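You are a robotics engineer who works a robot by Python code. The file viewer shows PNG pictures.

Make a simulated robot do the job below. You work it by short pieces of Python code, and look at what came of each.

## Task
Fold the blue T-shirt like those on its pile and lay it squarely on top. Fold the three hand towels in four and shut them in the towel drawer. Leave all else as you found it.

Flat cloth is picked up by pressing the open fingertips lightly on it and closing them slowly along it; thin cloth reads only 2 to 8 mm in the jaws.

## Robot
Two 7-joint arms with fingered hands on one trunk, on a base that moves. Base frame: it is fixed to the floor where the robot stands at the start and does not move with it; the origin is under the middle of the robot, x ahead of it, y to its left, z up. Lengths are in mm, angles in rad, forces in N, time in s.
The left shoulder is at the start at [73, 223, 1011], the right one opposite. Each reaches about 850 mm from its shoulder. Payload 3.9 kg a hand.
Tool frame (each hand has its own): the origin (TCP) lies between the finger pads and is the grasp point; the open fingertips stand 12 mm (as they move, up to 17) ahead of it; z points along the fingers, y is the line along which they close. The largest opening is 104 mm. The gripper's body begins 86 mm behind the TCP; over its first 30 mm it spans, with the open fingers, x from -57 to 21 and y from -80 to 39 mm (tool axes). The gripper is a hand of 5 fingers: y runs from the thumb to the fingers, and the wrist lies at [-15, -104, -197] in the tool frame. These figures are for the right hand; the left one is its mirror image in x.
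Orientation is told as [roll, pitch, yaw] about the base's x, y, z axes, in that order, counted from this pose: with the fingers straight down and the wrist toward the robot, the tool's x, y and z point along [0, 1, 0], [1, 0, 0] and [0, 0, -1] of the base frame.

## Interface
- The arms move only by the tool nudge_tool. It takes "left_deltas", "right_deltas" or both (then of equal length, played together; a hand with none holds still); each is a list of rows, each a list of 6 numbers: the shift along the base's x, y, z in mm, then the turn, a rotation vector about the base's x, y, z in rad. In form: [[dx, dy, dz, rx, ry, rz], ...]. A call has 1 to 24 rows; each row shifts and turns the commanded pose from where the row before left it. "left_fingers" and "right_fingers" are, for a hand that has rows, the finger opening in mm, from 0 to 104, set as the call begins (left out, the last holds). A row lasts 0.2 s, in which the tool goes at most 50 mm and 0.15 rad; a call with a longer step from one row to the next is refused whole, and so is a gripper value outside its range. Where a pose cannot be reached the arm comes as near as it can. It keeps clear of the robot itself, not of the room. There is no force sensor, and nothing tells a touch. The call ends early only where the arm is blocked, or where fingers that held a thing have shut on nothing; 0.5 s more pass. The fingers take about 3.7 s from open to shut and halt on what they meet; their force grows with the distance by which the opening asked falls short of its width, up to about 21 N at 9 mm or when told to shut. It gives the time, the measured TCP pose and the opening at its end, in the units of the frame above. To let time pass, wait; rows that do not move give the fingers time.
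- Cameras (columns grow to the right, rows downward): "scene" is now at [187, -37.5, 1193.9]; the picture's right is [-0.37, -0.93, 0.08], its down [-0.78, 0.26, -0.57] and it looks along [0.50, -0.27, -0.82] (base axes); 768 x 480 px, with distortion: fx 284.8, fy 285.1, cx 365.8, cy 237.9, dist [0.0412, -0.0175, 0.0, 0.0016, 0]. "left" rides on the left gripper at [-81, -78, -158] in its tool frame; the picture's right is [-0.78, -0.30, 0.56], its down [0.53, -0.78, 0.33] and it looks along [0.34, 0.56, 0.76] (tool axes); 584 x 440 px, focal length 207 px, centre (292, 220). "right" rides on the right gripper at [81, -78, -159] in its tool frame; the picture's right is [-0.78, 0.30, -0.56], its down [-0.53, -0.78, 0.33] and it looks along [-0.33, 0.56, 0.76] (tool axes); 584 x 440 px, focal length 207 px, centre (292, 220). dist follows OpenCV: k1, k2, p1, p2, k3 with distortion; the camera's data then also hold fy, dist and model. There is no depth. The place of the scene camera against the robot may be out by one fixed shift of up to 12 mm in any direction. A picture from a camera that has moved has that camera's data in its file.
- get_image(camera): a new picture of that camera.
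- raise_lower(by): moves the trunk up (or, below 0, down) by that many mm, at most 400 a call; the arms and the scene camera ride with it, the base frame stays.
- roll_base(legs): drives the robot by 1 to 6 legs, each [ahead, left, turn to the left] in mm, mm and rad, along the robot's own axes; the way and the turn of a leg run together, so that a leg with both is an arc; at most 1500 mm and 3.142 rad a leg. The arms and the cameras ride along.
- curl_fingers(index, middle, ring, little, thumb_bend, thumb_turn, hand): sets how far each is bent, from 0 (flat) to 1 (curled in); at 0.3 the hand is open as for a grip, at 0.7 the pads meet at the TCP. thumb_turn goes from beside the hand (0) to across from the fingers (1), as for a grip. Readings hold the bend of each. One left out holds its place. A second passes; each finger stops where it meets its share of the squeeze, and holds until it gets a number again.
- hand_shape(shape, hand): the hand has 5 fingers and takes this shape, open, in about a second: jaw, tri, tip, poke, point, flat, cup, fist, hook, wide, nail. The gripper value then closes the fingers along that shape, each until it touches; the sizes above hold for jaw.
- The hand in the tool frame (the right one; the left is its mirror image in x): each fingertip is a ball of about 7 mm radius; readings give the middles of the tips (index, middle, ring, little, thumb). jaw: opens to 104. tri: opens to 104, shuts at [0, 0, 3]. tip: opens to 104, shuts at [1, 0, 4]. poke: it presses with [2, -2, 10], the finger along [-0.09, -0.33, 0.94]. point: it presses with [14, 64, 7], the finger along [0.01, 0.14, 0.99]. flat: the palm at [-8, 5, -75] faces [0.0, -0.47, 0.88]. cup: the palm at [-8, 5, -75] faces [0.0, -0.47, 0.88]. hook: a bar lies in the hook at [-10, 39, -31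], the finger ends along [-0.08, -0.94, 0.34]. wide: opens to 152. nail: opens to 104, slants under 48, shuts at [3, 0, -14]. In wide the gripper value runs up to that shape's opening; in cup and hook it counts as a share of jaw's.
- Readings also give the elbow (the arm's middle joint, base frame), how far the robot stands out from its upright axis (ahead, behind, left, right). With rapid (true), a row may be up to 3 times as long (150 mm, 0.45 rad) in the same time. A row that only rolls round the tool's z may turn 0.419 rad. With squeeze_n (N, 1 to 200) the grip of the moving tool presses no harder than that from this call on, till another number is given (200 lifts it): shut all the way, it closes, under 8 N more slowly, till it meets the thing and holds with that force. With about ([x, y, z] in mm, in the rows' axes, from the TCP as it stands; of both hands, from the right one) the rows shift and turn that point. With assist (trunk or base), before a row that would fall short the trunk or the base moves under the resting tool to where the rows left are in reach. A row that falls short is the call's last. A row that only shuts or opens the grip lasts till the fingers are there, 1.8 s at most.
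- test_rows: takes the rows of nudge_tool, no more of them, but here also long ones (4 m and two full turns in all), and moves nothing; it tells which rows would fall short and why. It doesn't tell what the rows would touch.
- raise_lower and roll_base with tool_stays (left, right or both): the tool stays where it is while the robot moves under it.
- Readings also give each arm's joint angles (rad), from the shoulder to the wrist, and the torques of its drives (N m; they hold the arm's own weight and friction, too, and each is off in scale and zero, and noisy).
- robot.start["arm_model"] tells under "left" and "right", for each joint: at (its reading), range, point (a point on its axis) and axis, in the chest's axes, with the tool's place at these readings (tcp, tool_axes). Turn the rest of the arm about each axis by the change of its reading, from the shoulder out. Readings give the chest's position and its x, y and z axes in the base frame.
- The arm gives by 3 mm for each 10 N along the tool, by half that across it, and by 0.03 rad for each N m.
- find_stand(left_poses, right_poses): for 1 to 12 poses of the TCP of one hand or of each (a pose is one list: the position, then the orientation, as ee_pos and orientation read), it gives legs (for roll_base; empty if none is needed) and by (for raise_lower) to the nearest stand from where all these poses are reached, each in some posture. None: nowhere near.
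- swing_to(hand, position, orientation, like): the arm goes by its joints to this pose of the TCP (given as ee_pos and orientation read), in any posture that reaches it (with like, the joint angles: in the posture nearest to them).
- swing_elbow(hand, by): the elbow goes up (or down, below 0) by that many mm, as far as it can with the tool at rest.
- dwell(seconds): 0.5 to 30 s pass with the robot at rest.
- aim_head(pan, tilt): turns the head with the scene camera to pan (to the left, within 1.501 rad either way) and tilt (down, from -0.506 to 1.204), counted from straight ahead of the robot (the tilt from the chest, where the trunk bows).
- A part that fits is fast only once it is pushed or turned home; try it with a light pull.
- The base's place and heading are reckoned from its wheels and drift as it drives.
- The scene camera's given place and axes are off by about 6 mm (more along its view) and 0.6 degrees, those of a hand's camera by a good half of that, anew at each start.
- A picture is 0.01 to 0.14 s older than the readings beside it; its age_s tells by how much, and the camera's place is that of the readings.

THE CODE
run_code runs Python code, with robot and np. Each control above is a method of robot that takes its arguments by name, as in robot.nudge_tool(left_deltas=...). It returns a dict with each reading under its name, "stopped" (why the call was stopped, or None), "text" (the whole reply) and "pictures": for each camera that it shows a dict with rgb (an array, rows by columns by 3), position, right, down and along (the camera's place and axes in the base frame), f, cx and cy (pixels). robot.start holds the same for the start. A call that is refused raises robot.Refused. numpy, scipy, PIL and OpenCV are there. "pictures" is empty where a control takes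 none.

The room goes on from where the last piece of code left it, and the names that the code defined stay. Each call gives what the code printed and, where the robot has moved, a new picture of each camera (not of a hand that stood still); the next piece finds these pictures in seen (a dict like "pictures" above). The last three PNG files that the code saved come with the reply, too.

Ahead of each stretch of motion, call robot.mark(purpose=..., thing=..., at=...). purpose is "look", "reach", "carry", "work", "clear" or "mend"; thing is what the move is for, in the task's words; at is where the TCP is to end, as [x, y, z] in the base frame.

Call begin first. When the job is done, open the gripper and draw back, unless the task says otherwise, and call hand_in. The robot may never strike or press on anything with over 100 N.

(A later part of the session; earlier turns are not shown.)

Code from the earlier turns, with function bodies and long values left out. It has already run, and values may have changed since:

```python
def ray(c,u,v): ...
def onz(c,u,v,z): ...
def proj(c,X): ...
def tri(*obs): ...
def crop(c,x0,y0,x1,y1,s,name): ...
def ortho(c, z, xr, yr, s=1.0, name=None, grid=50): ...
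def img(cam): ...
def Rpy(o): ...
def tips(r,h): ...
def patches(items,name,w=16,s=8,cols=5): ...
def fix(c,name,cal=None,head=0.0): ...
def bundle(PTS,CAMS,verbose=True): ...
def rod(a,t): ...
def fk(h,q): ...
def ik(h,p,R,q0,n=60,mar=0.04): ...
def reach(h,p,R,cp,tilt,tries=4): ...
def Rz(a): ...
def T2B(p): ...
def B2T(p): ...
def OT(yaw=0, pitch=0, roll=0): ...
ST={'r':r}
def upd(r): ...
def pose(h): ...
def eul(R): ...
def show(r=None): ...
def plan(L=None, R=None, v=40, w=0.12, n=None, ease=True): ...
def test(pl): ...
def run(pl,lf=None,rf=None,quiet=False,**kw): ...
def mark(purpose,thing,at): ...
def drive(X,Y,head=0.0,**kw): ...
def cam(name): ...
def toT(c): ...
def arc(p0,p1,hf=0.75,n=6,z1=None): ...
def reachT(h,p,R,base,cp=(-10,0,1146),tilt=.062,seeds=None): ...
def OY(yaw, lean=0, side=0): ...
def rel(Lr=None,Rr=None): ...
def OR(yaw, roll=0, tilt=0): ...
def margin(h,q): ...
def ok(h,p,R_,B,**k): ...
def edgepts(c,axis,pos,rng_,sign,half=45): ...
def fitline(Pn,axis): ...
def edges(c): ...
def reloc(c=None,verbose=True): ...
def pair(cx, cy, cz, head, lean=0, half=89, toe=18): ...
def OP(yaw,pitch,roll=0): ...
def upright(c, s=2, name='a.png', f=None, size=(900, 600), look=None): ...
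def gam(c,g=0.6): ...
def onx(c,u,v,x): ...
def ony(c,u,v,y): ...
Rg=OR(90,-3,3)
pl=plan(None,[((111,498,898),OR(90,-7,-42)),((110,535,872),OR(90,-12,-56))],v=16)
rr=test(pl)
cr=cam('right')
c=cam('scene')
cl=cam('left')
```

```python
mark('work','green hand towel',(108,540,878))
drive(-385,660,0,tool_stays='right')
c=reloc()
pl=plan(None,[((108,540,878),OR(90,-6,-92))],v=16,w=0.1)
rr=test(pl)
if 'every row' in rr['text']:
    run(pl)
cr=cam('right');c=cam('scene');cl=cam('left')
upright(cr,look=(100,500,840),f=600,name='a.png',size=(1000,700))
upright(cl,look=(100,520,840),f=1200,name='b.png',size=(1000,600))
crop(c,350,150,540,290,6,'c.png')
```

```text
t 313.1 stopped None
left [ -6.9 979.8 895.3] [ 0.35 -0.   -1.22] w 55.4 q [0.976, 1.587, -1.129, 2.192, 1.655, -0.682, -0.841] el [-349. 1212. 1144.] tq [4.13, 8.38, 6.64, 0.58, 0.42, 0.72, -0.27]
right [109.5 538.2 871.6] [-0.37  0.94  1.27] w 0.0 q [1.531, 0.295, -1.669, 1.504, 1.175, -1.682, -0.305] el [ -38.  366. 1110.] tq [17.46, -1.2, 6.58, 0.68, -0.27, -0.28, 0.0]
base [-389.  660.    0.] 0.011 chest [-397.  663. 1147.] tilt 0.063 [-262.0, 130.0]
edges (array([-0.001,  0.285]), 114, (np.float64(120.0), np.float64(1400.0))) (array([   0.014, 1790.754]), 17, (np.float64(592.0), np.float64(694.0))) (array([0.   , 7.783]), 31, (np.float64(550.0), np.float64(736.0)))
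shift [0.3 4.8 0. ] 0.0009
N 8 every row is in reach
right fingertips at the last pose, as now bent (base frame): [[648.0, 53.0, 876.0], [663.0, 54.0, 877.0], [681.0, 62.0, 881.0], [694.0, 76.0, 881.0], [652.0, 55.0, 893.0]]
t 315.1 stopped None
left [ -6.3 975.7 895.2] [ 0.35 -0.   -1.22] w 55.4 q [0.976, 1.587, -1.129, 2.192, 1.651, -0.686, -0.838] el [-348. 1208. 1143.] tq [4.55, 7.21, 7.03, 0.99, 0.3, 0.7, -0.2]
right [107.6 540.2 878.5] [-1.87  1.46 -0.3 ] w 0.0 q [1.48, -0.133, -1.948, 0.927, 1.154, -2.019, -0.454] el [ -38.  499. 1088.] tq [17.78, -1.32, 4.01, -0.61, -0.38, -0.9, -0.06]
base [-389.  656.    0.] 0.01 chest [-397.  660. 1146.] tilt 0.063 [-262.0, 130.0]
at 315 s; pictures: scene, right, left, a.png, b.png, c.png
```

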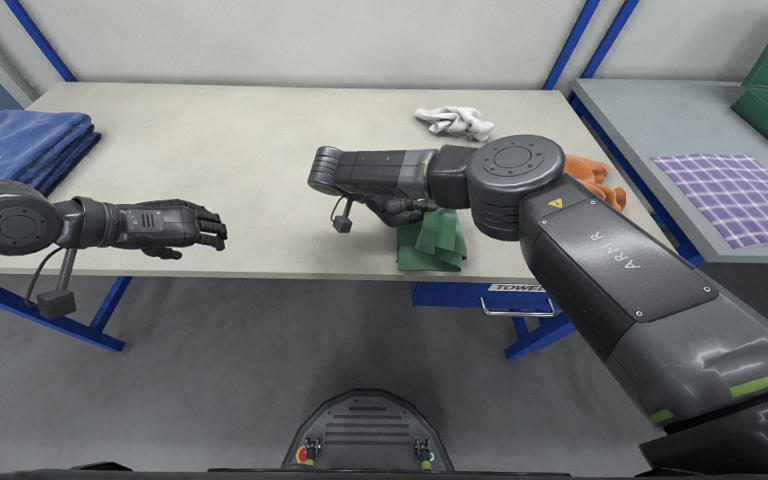

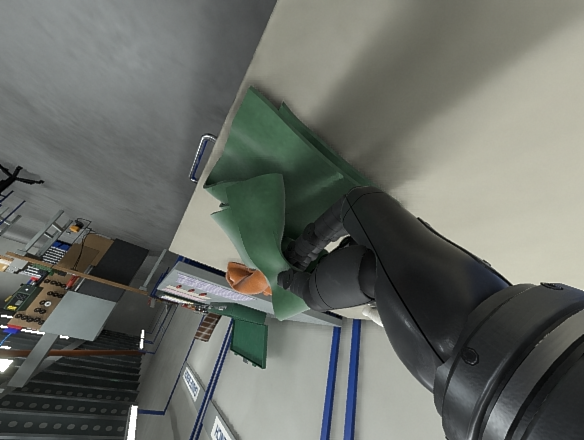

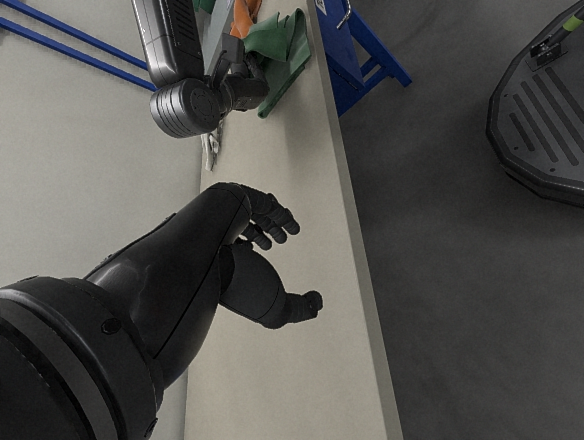

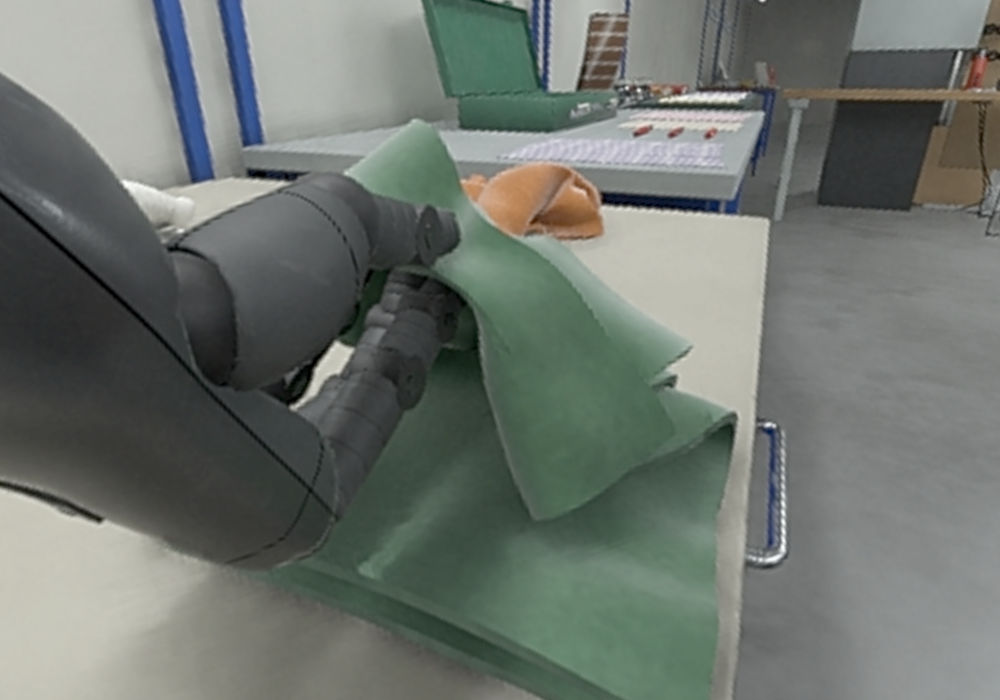

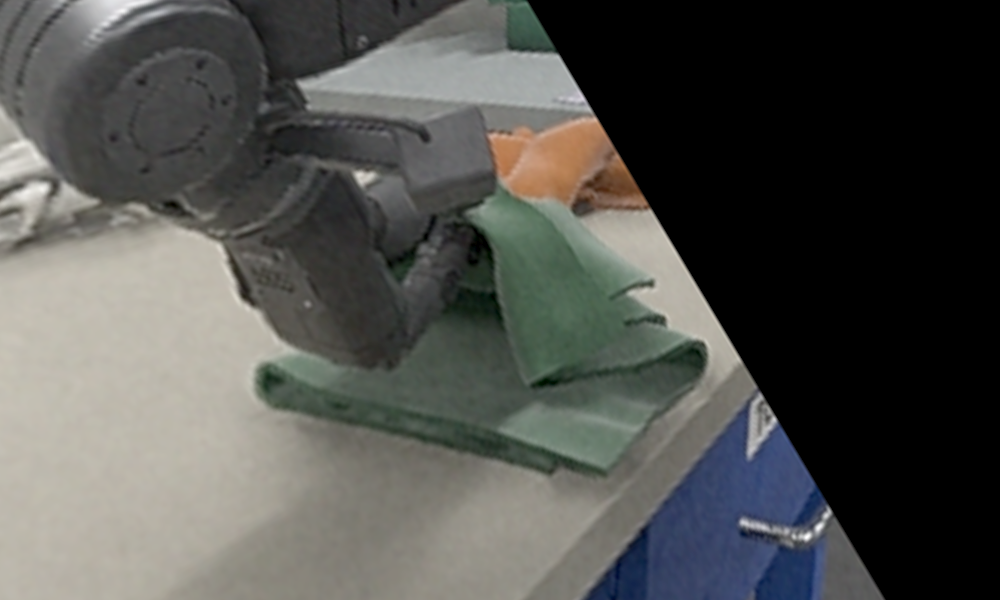

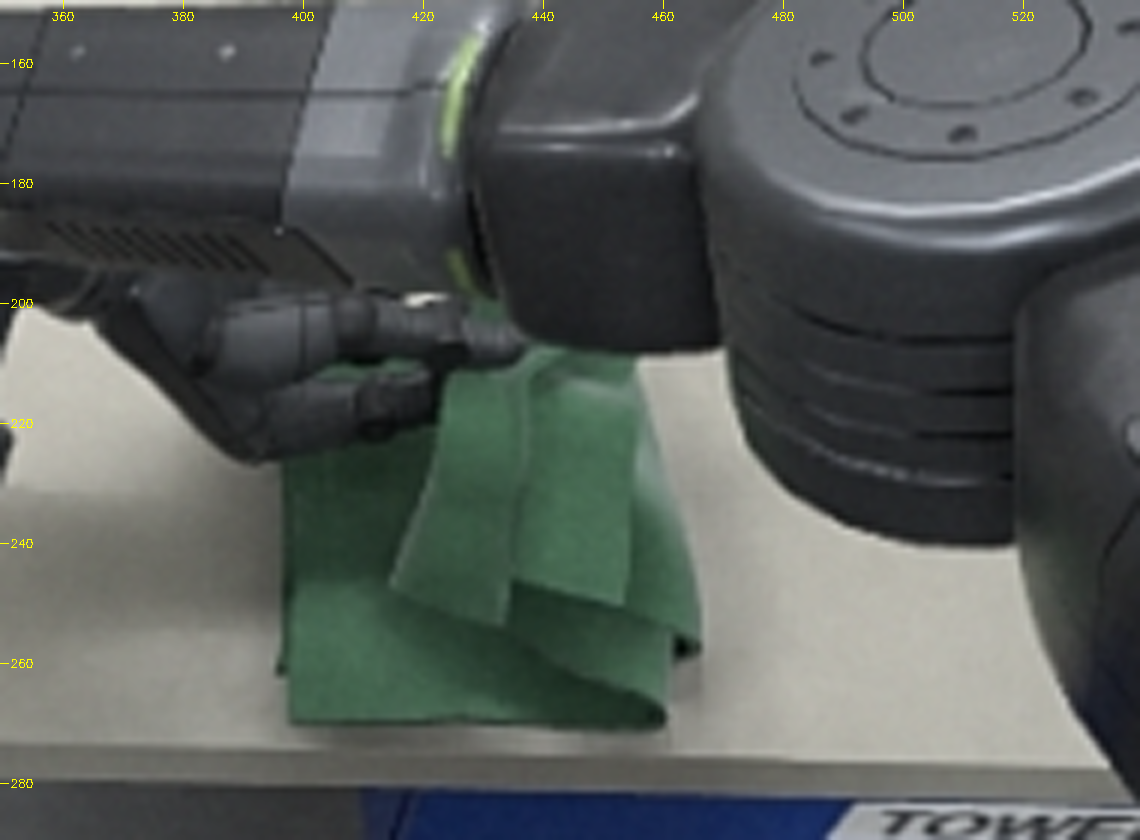

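```python
mark('clear','green hand towel',(106,660,900))
pl=plan(None,[((108,552,880),OR(90,-6,-90)),((107,600,880),OR(90,-6,-80)),((106,660,900),OR(90,-6,-55))],v=14,w=0.1)
rr=test(pl); assert 'every row' in rr['text']
run(pl,rf=12)
cr=cam('right');c=cam('scene');cl=cam('left')
upright(cr,look=(100,520,820),f=900,name='a.png',size=(1000,700))
upright(cl,look=(100,520,840),f=1200,name='b.png',size=(1000,600))
crop(c,350,150,540,290,6,'c.png')
```

```text
N 11 every row is in reach
right fingertips at the last pose, as now bent (base frame): [[630.0, 173.0, 896.0], [645.0, 176.0, 896.0], [663.0, 181.0, 903.0], [676.0, 193.0, 910.0], [636.0, 165.0, 909.0]]
t 317.7 stopped None
left [ -6.2 975.6 895. ] [ 0.35 -0.01 -1.22] w 55.4 q [0.974, 1.585, -1.131, 2.19, 1.649, -0.682, -0.838] el [-348. 1208. 1144.] tq [4.99, 7.77, 7.07, 1.16, 0.33, 0.62, -0.19]
right [106.2 659.7 899.8] [-0.18  0.96  1.43] w 10.0 q [1.546, -0.094, -1.595, 1.073, 1.288, -1.772, -0.393] el [ -33.  489. 1117.] tq [18.21, -1.51, 5.77, 0.02, -0.16, -0.3, -0.04]
base [-389.  656.    0.] 0.01 chest [-397.  660. 1148.] tilt 0.062 [-262.0, 130.0]
at 318 s; pictures: scene, right, a.png, b.png, c.png
```

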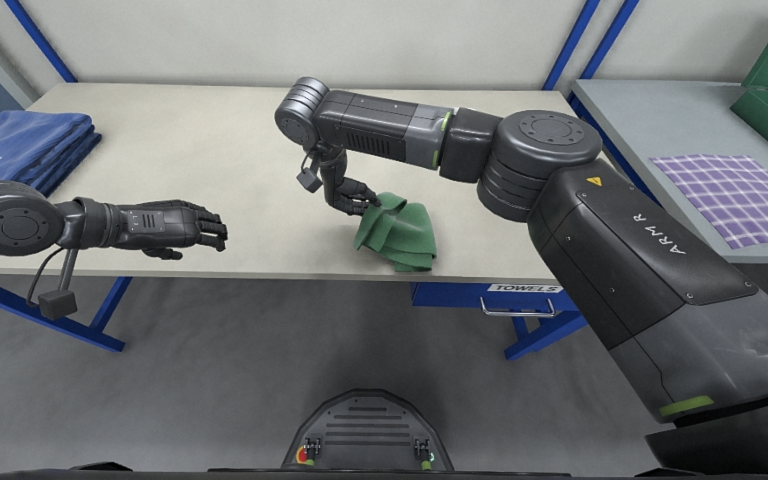

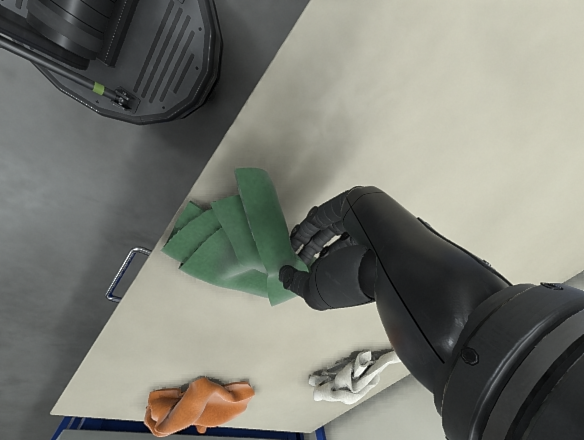

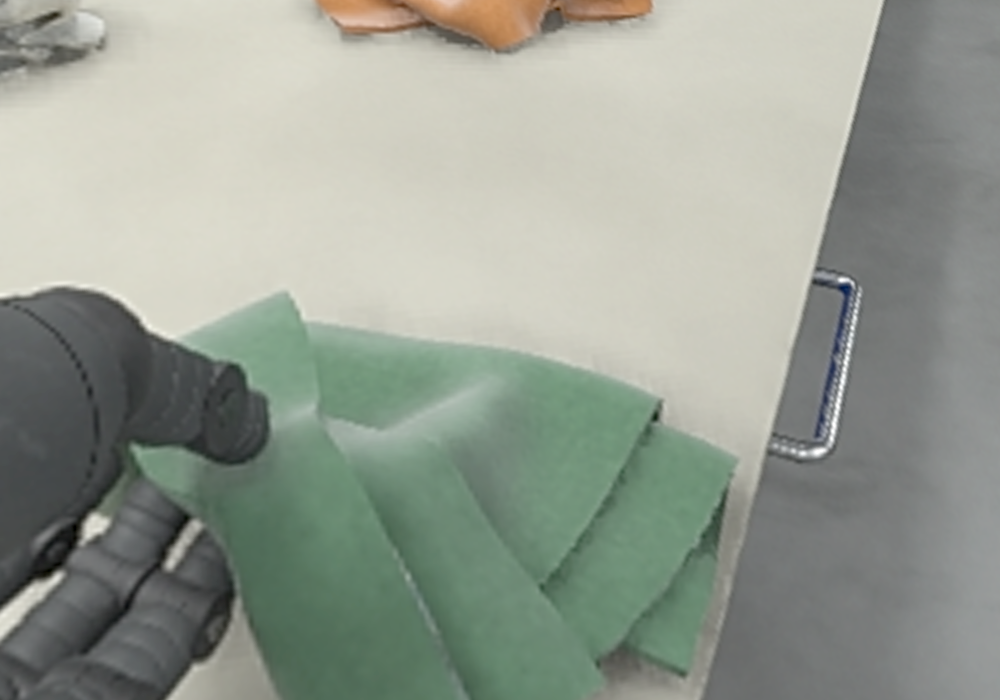

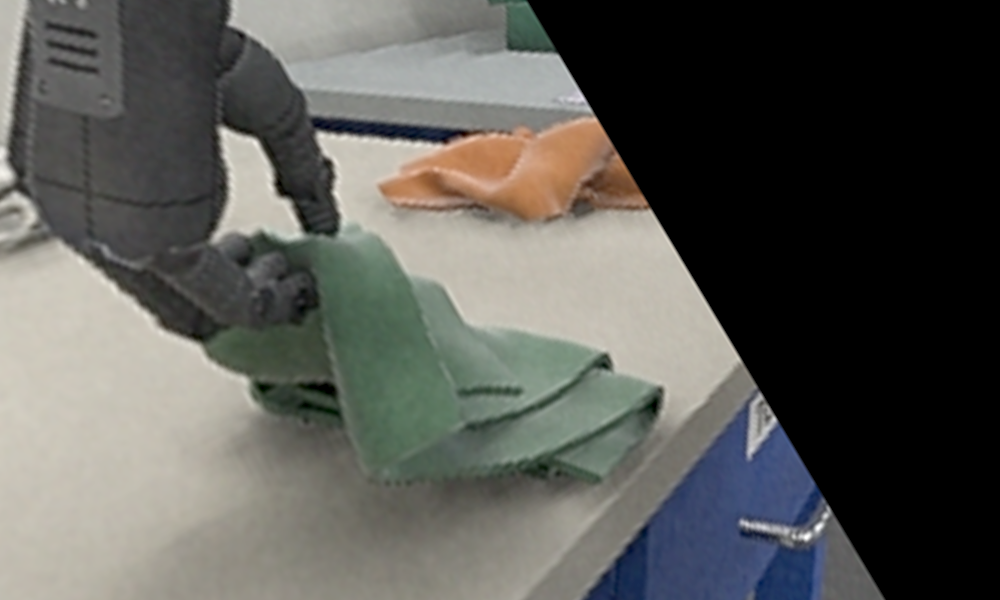

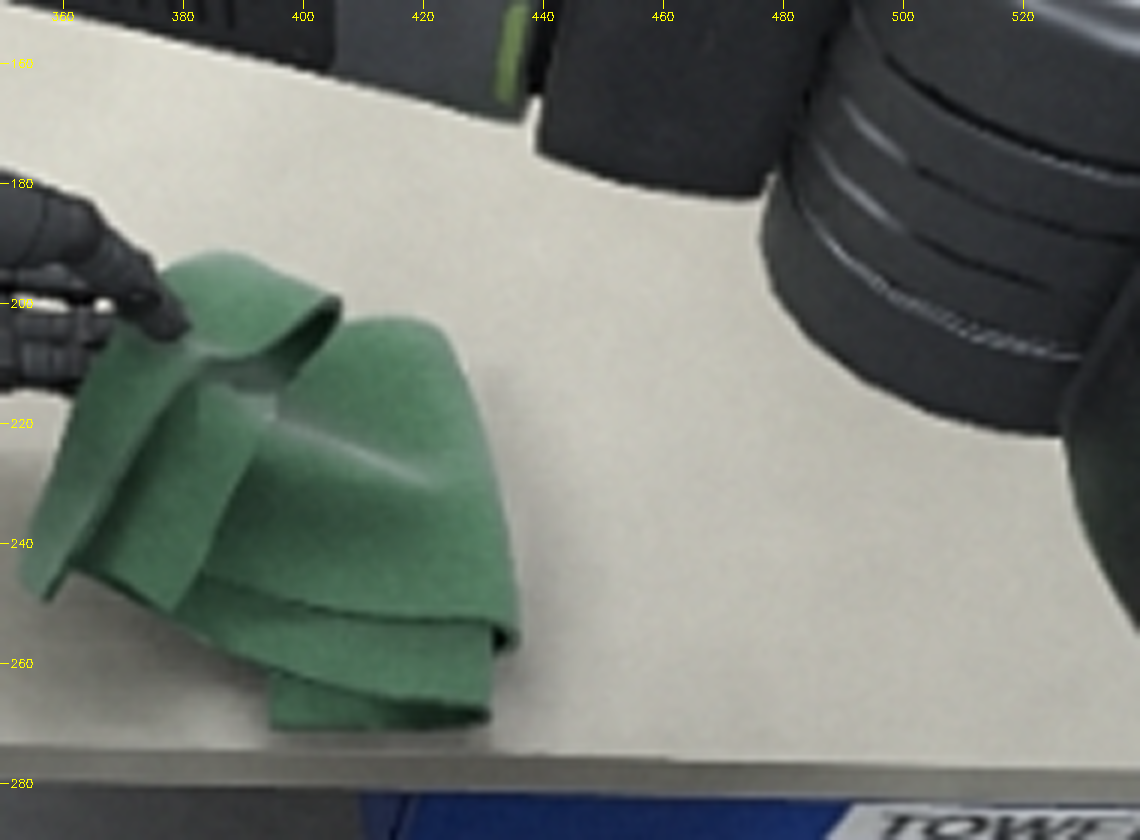

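```python
mark('mend','green hand towel',(112,372,830))
pl=plan(None,[((108,620,955),OR(90,-5,-40)),((110,540,965),OR(90,-4,-22)),((112,455,925),OR(90,-3,-8)),((112,395,865),OR(90,-3,0)),((112,368,832),Rg)],v=22,w=0.1)
rr=test(pl); assert 'every row' in rr['text']
run(pl,rf=0)
cr=cam('right');c=cam('scene');cl=cam('left')
upright(cr,look=(100,430,820),f=600,name='a.png',size=(1000,700))
upright(cl,look=(100,470,820),f=1200,name='b.png',size=(1000,600))
ortho(c,808,(-30,260),(250,680),2.5,'c.png');
```

```text
N 20 every row is in reach
right fingertips at the last pose, as now bent (base frame): [[674.0, -97.0, 829.0], [691.0, -98.0, 829.0], [708.0, -99.0, 834.0], [721.0, -96.0, 847.0], [682.0, -121.0, 829.0]]
t 322.7 stopped None
left [ -6.8 974.9 895.6] [ 0.35 -0.   -1.22] w 55.4 q [0.976, 1.588, -1.129, 2.19, 1.66, -0.682, -0.846] el [-349. 1208. 1143.] tq [4.16, 7.31, 7.39, 0.98, 0.28, 0.66, -0.14]
right [111.4 367.3 832. ] [-0.05 -0.06  1.57] w 8.8 q [1.04, 0.955, -1.019, 1.342, 1.913, -1.307, -1.379] el [-179.  179. 1039.] tq [14.36, 5.34, 6.56, 2.41, 0.72, 0.2, 0.07]
base [-389.  656.    0.] 0.01 chest [-397.  657. 1146.] tilt 0.063 [-262.0, 130.0]
at 323 s; pictures: scene, right, a.png, b.png, c.png
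```

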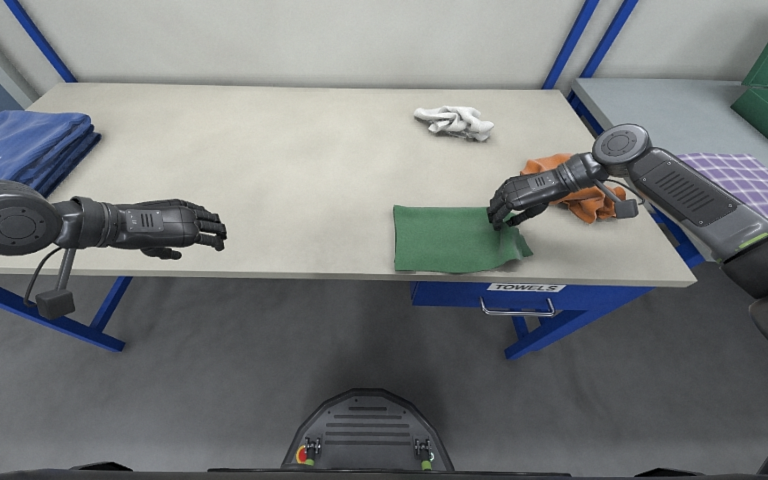

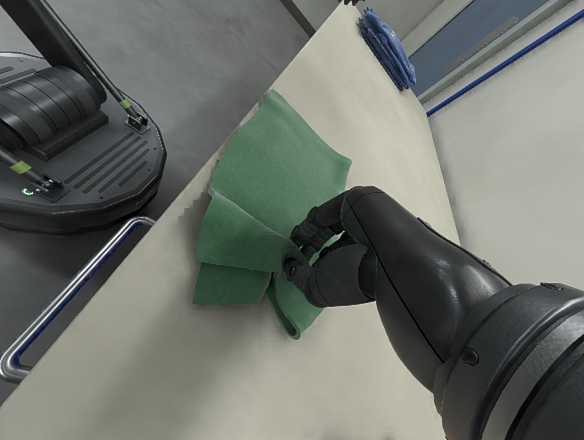

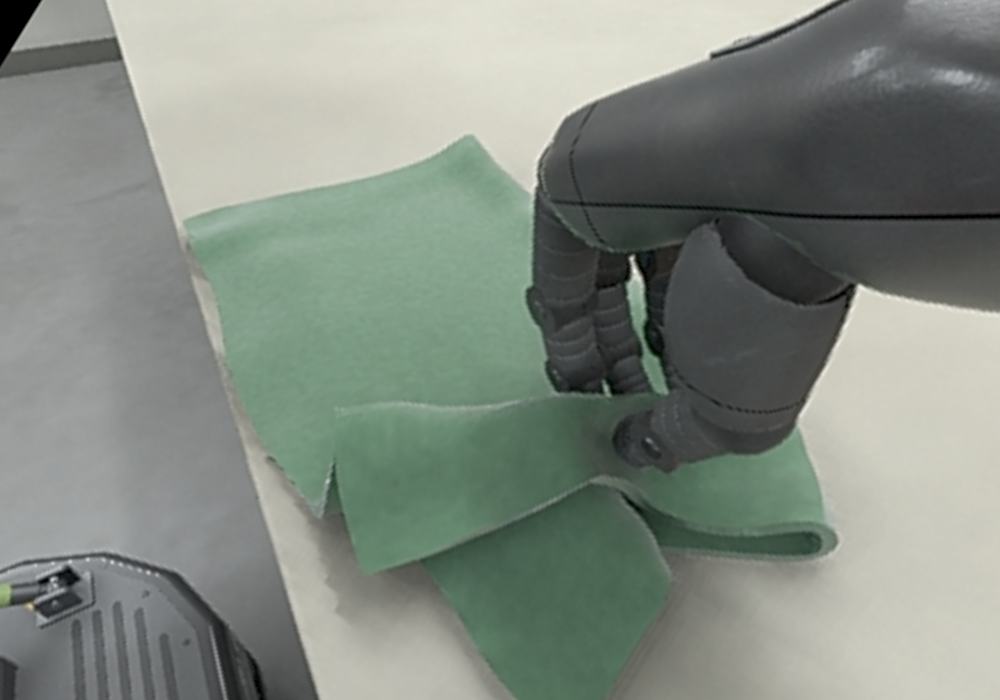

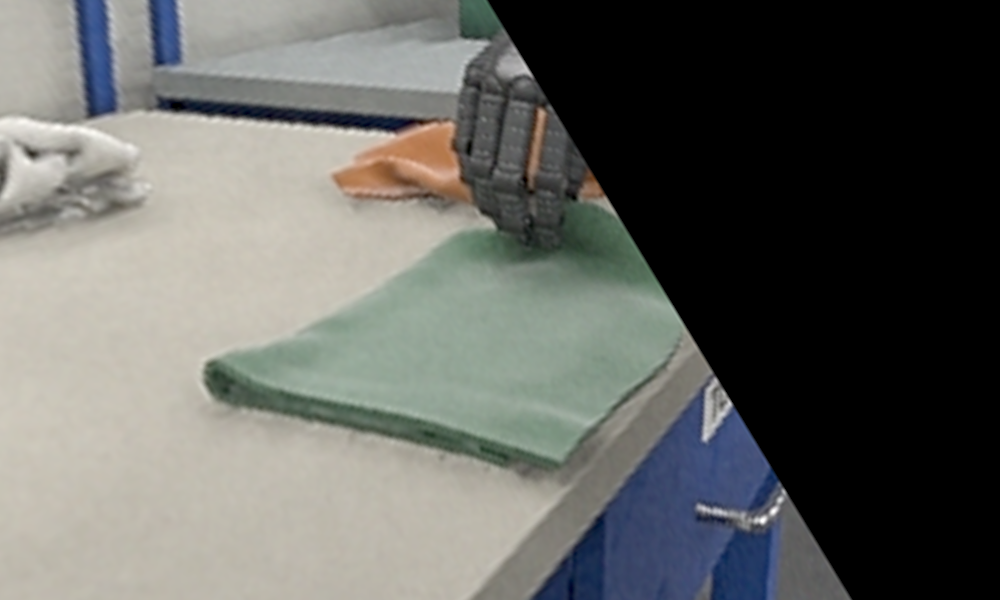

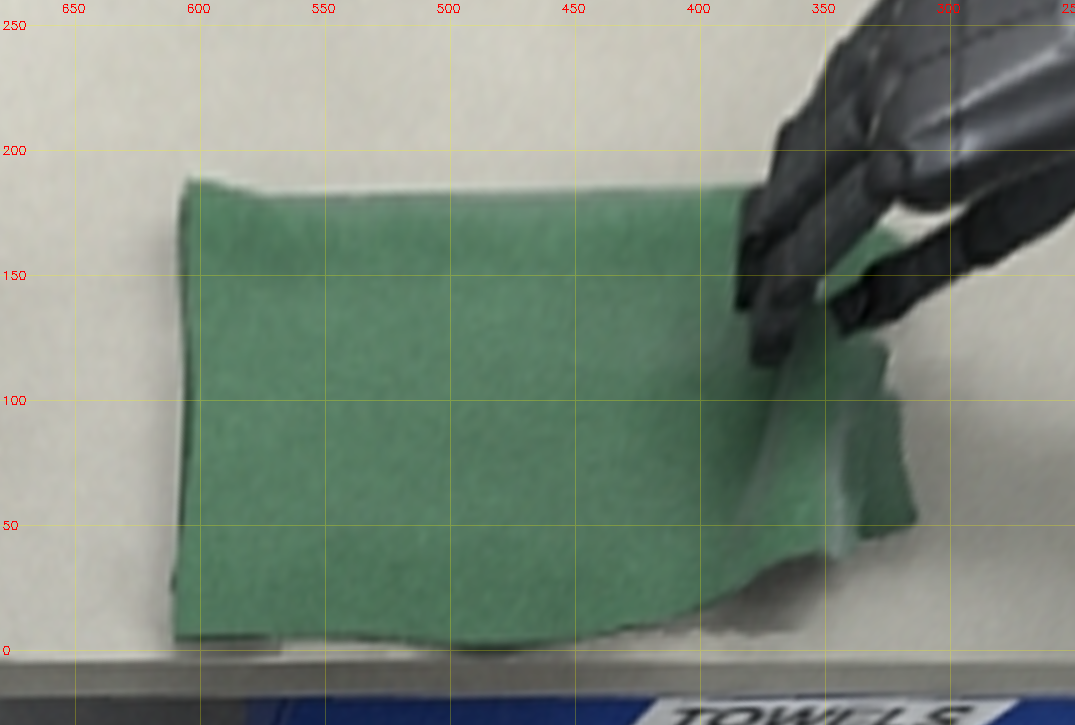

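```python
mark('clear','green hand towel',(100,330,880))
run(plan(None,[((112,366,819),Rg)],v=10),quiet=True)
run(rel(None,[[0,-2.6,0]]*10),rf=62,quiet=True)
run(plan(None,[((110,338,850),Rg),((100,330,890),Rg)],v=20))
cr=cam('right');c=cam('scene');cl=cam('left')
upright(cr,look=(100,430,820),f=600,name='a.png',size=(1000,700))
ortho(c,808,(-30,260),(250,680),2.5,'c.png');
```

```text
t 329.0 stopped None
left [ -6.8 974.7 895.6] [ 0.35 -0.   -1.22] w 55.4 q [0.974, 1.587, -1.131, 2.189, 1.658, -0.681, -0.846] el [-349. 1208. 1144.] tq [4.53, 8.02, 7.55, 1.19, 0.24, 0.71, -0.12]
right [100.2 330.6 890.1] [-0.05 -0.05  1.58] w 60.3 q [1.115, 1.047, -0.984, 1.368, 1.969, -1.429, -1.37] el [-193.  161. 1066.] tq [13.88, 4.33, 6.63, 2.13, 0.8, 0.29, 0.06]
base [-389.  656.    0.] 0.01 chest [-398.  657. 1147.] tilt 0.062 [-262.0, 130.0]
at 329 s; pictures: scene, right, a.png, c.png
```

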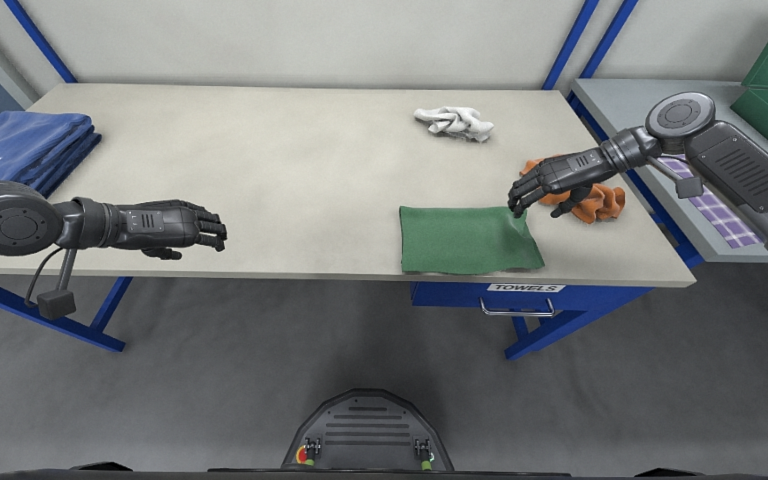

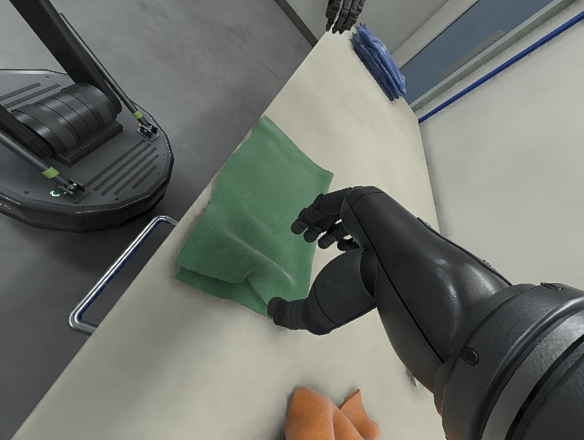

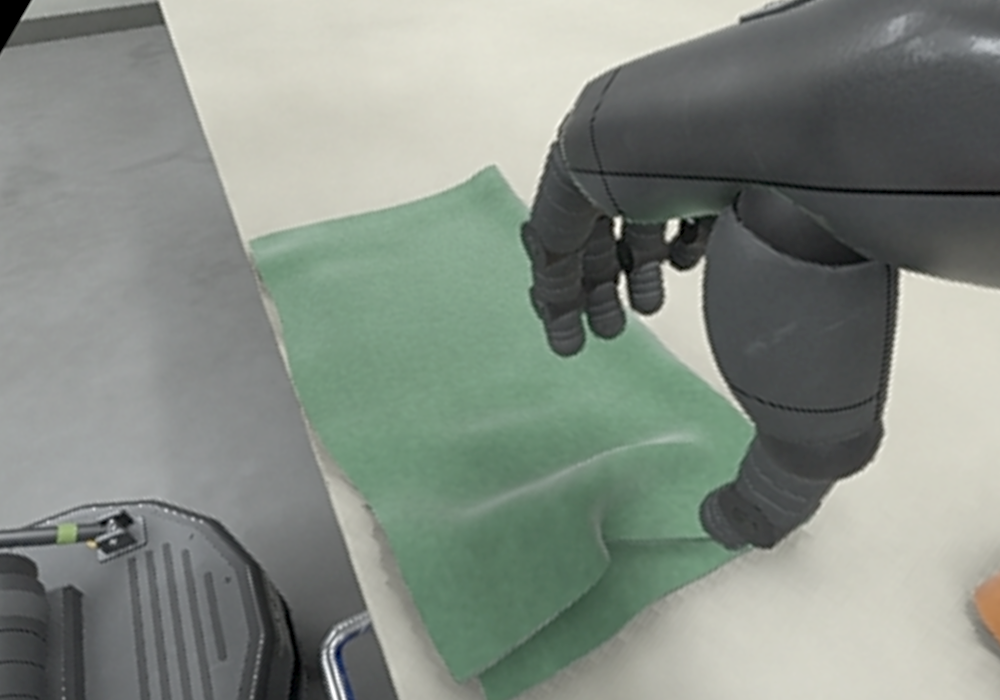

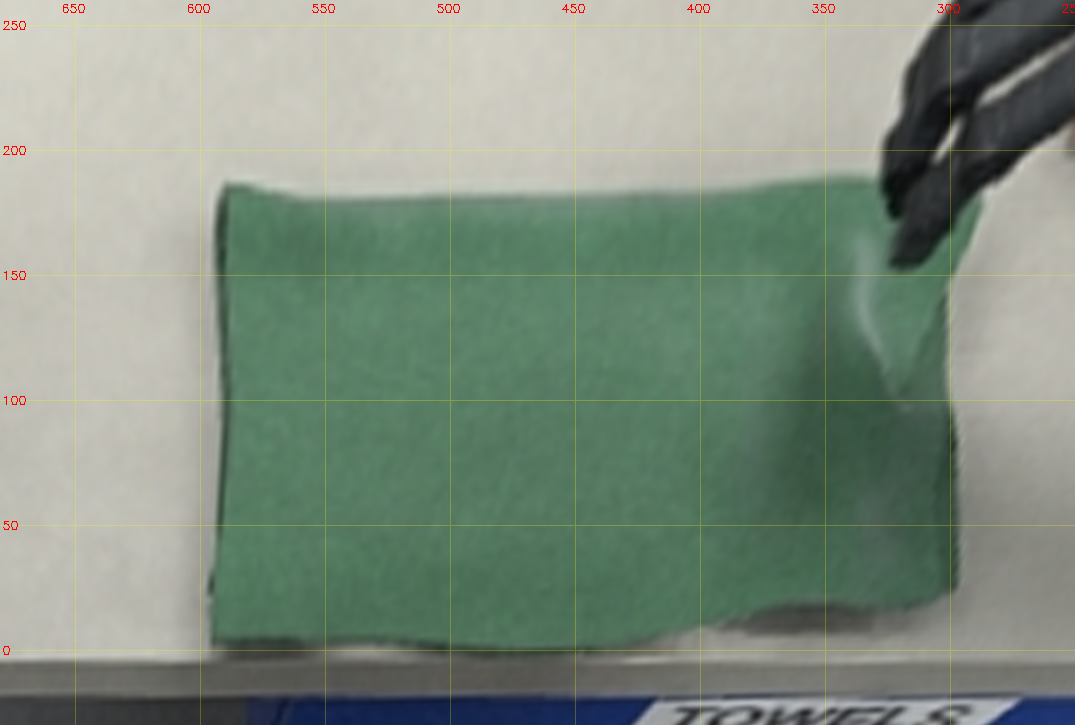

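```python
for h,Y in (('left',560),('left',700),('right',540)):
  for bx in (-390,-430,-470):
    B=(bx,656,0)
    print(h,Y,bx,'grip',[ok(h,(-18,Y,800),OP(0,p),B) for p in (40,55,70,85)],'top',[ok(h,(110,Y,950),OP(0,p),B) for p in (0,30)],'land',[ok(h,(240,Y,835),OP(0,p),B) for p in (10,0,-15,-30)])
print([ok('left',(95,445,816),OR(y,0,0),(-389,656,0)) for y in (-90,-60)],[ok('left',(105,560,816),OR(y,0,0),(-389,656,0)) for y in (-30,0)])
```

```text
left 560 -390 grip ['0.05 ', '0.05 ', '0.05 ', '  -  '] top ['0.20 ', '0.28 '] land ['0.26 ', '0.21 ', '  -  ', '  -  ']
left 560 -430 grip ['0.17 ', '0.13 ', '0.11 ', '0.08 '] top ['0.31 ', '0.38 '] land ['0.17 ', '0.04 ', '  -  ', '  -  ']
left 560 -470 grip ['0.29 ', '0.25 ', '0.22 ', '0.17 '] top ['0.31 ', '0.36 '] land ['  -  ', '  -  ', '  -  ', '  -  ']
left 700 -390 grip ['0.20 ', '0.19 ', '0.16 ', '  -  '] top ['0.24 ', '0.34 '] land ['0.66 ', '0.62 ', '0.51 ', '  -  ']
left 700 -430 grip ['0.32 ', '0.30 ', '0.26 ', '  -  '] top ['0.33 ', '0.45 '] land ['0.58 ', '0.53 ', '0.34 ', '  -  ']
left 700 -470 grip ['0.43 ', '0.41 ', '0.36 ', '  -  '] top ['0.41 ', '0.56 '] land ['0.49 ', '0.40 ', '  -  ', '  -  ']
right 540 -390 grip ['0.26 ', '0.42 ', '0.29 ', '0.18 '] top ['0.39 ', '0.26 '] land ['0.84 ', '0.81 ', '0.72 ', '0.43 ']
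right 540 -430 grip ['0.33 ', '0.48 ', '0.39 ', '0.26 '] top ['0.47 ', '0.39 '] land ['0.79 ', '0.75 ', '0.57 ', '  -  ']
right 540 -470 grip ['0.42 ', '0.56 ', '0.48 ', '0.34 '] top ['0.54 ', '0.54 '] land ['0.70 ', '0.62 ', '  -  ', '  -  ']
['0.19 ', '0.26 '] ['0.53 ', '0.38 ']
at 329 s; pictures: none, as the robot has not moved
```

```python
mark('work','green hand towel',(100,520,815))
R9=OR(90,0,1)
pl=plan(None,[((94,420,875),R9),((92,445,845),R9)],v=20,n=9)
rr=test(pl); assert 'every row' in rr['text']
run(pl,rf=104,quiet=True)
pl=plan(None,[((92,445,824),R9),((92,445,815),R9)],v=9); run(pl,quiet=True)
pl=plan(None,[((118,468,815),OR(65,0,1)),((124,492,815),OR(35,0,1)),((100,520,815),OR(0,0,1))],v=14,w=0.09)
rr=test(pl); assert 'every row' in rr['text']
run(pl)
cr=cam('right');c=cam('scene');cl=cam('left')
upright(cl,look=(80,520,800),f=1100,name='b.png',size=(1000,600))
ortho(c,808,(-100,300),(330,700),2.5,'c.png');
```

```text
N 9 every row is in reach
right fingertips at the last pose, as now bent (base frame): [[640.0, -2.0, 841.0], [657.0, 1.0, 841.0], [674.0, 3.0, 844.0], [688.0, 8.0, 857.0], [657.0, -77.0, 841.0]]
N 21 every row is in reach
right fingertips at the last pose, as now bent (base frame): [[706.0, 51.0, 812.0], [708.0, 34.0, 811.0], [712.0, 18.0, 815.0], [709.0, 2.0, 834.0], [590.0, 29.0, 810.0]]
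t 338.3 stopped None
left [ -7.1 975.2 895.7] [ 0.35 -0.01 -1.22] w 55.4 q [0.976, 1.587, -1.131, 2.19, 1.658, -0.682, -0.845] el [-348. 1208. 1144.] tq [4.34, 7.76, 7.26, 0.89, 0.3, 0.67, -0.16]
right [101.  520.4 816.3] [ 0.   -0.02 -0.  ] w 92.4 q [0.902, 0.698, -1.121, 1.984, 0.447, -1.419, 1.131] el [-152.  240.  976.] tq [10.62, 1.26, 4.47, 2.79, 0.03, -0.04, 0.01]
base [-389.  656.    0.] 0.01 chest [-398.  658. 1147.] tilt 0.062 [-262.0, 130.0]
at 340 s; pictures: scene, right, b.png, c.png
```

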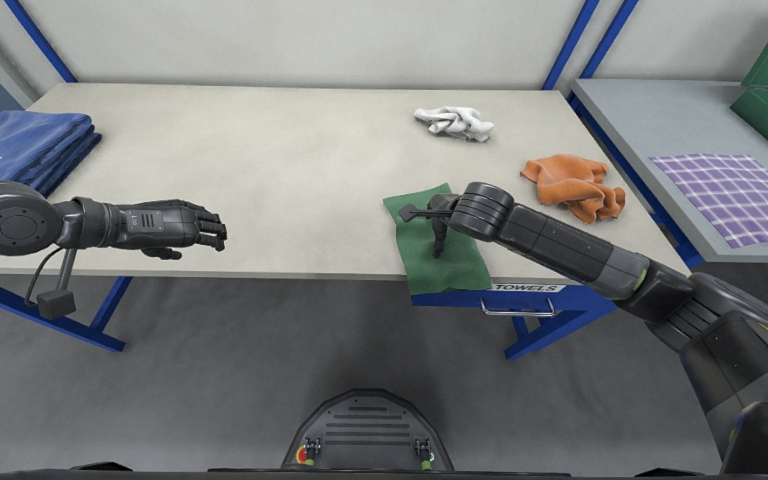

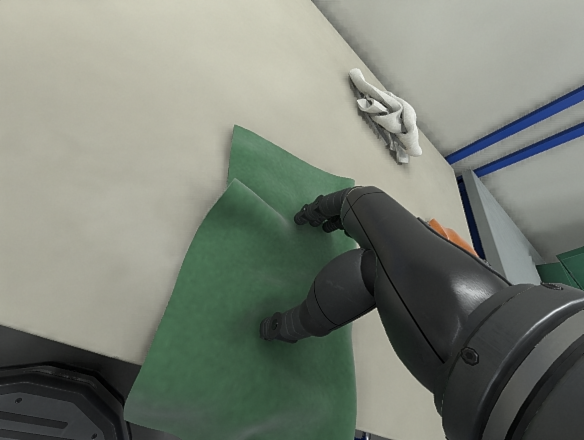

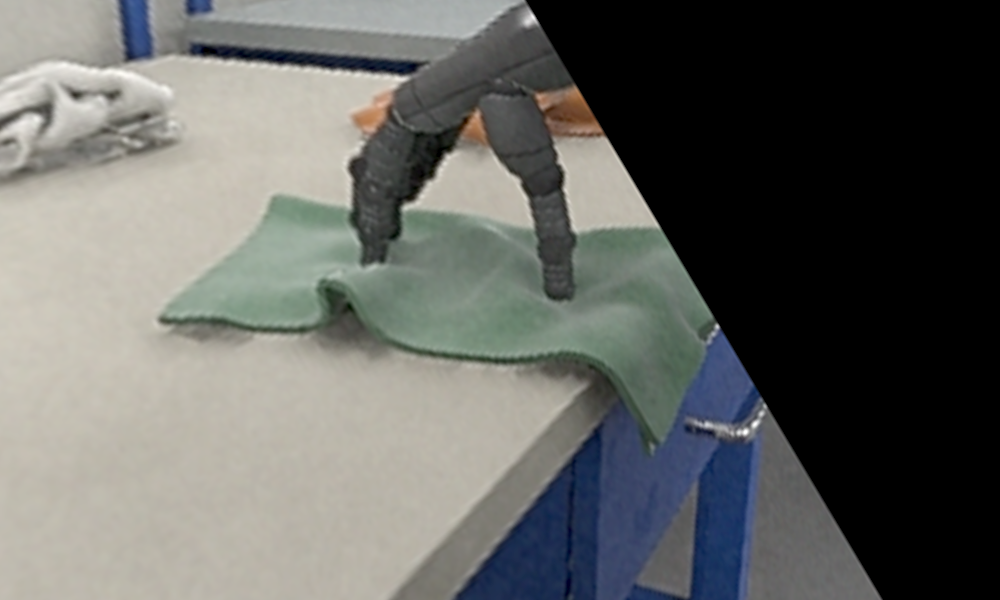

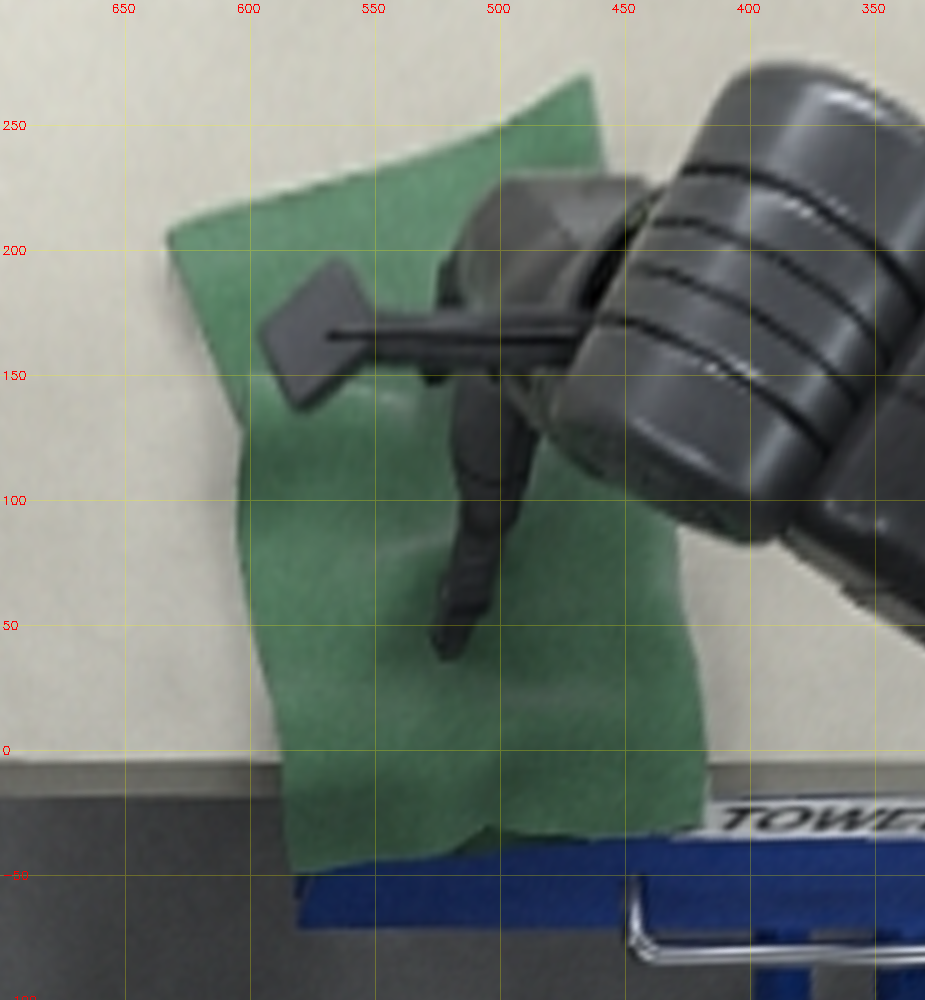

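```python
mark('reach','green hand towel',(-15,503,798))
pl=plan(None,[((98,520,845),OP(0,2)),((10,512,875),OP(0,35)),((-58,505,830),OP(-5,65)),((-62,503,795),OP(-5,78))],v=30,w=0.12)
rr=test(pl); assert 'every row' in rr['text']
run(pl,rf=76)
cr=cam('right');c=cam('scene');cl=cam('left')
upright(cl,look=(20,520,790),f=1400,name='b.png',size=(1000,600))
upright(cr,look=(-20,505,790),f=700,name='a.png',size=(1000,600))
ortho(c,806,(-100,300),(330,700),2.5,'c.png');
print([B2T(t).round() for t in tips(ST['r'],'right')])
```

```text
N 14 every row is in reach
right fingertips at the last pose, as now bent (base frame): [[504.0, 3.0, 839.0], [506.0, -13.0, 849.0], [503.0, -30.0, 851.0], [485.0, -46.0, 851.0], [478.0, -1.0, 737.0]]
t 345.0 stopped None
left [ -7.9 975.1 895.9] [ 0.35 -0.01 -1.22] w 55.4 q [0.974, 1.587, -1.131, 2.19, 1.656, -0.682, -0.845] el [-348. 1208. 1144.] tq [4.4, 7.52, 7.17, 1.25, 0.27, 0.67, -0.12]
right [-63.2 502.1 792.6] [-0.   -1.36 -0.09] w 77.8 q [0.257, 0.684, -1.58, 1.791, -1.749, -1.763, 1.988] el [-302.  243.  883.] tq [4.57, 2.75, 2.39, 4.87, -0.91, -0.33, 0.0]
base [-389.  656.    0.] 0.01 chest [-399.  658. 1147.] tilt 0.061 [-262.0, 130.0]
[array([-49., 507., 836.]), array([-51., 491., 837.]), array([-56., 473., 837.]), array([-71., 460., 841.]), array([-70., 503., 748.])]
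at 345 s; pictures: scene, right, b.png, a.png, c.png
```

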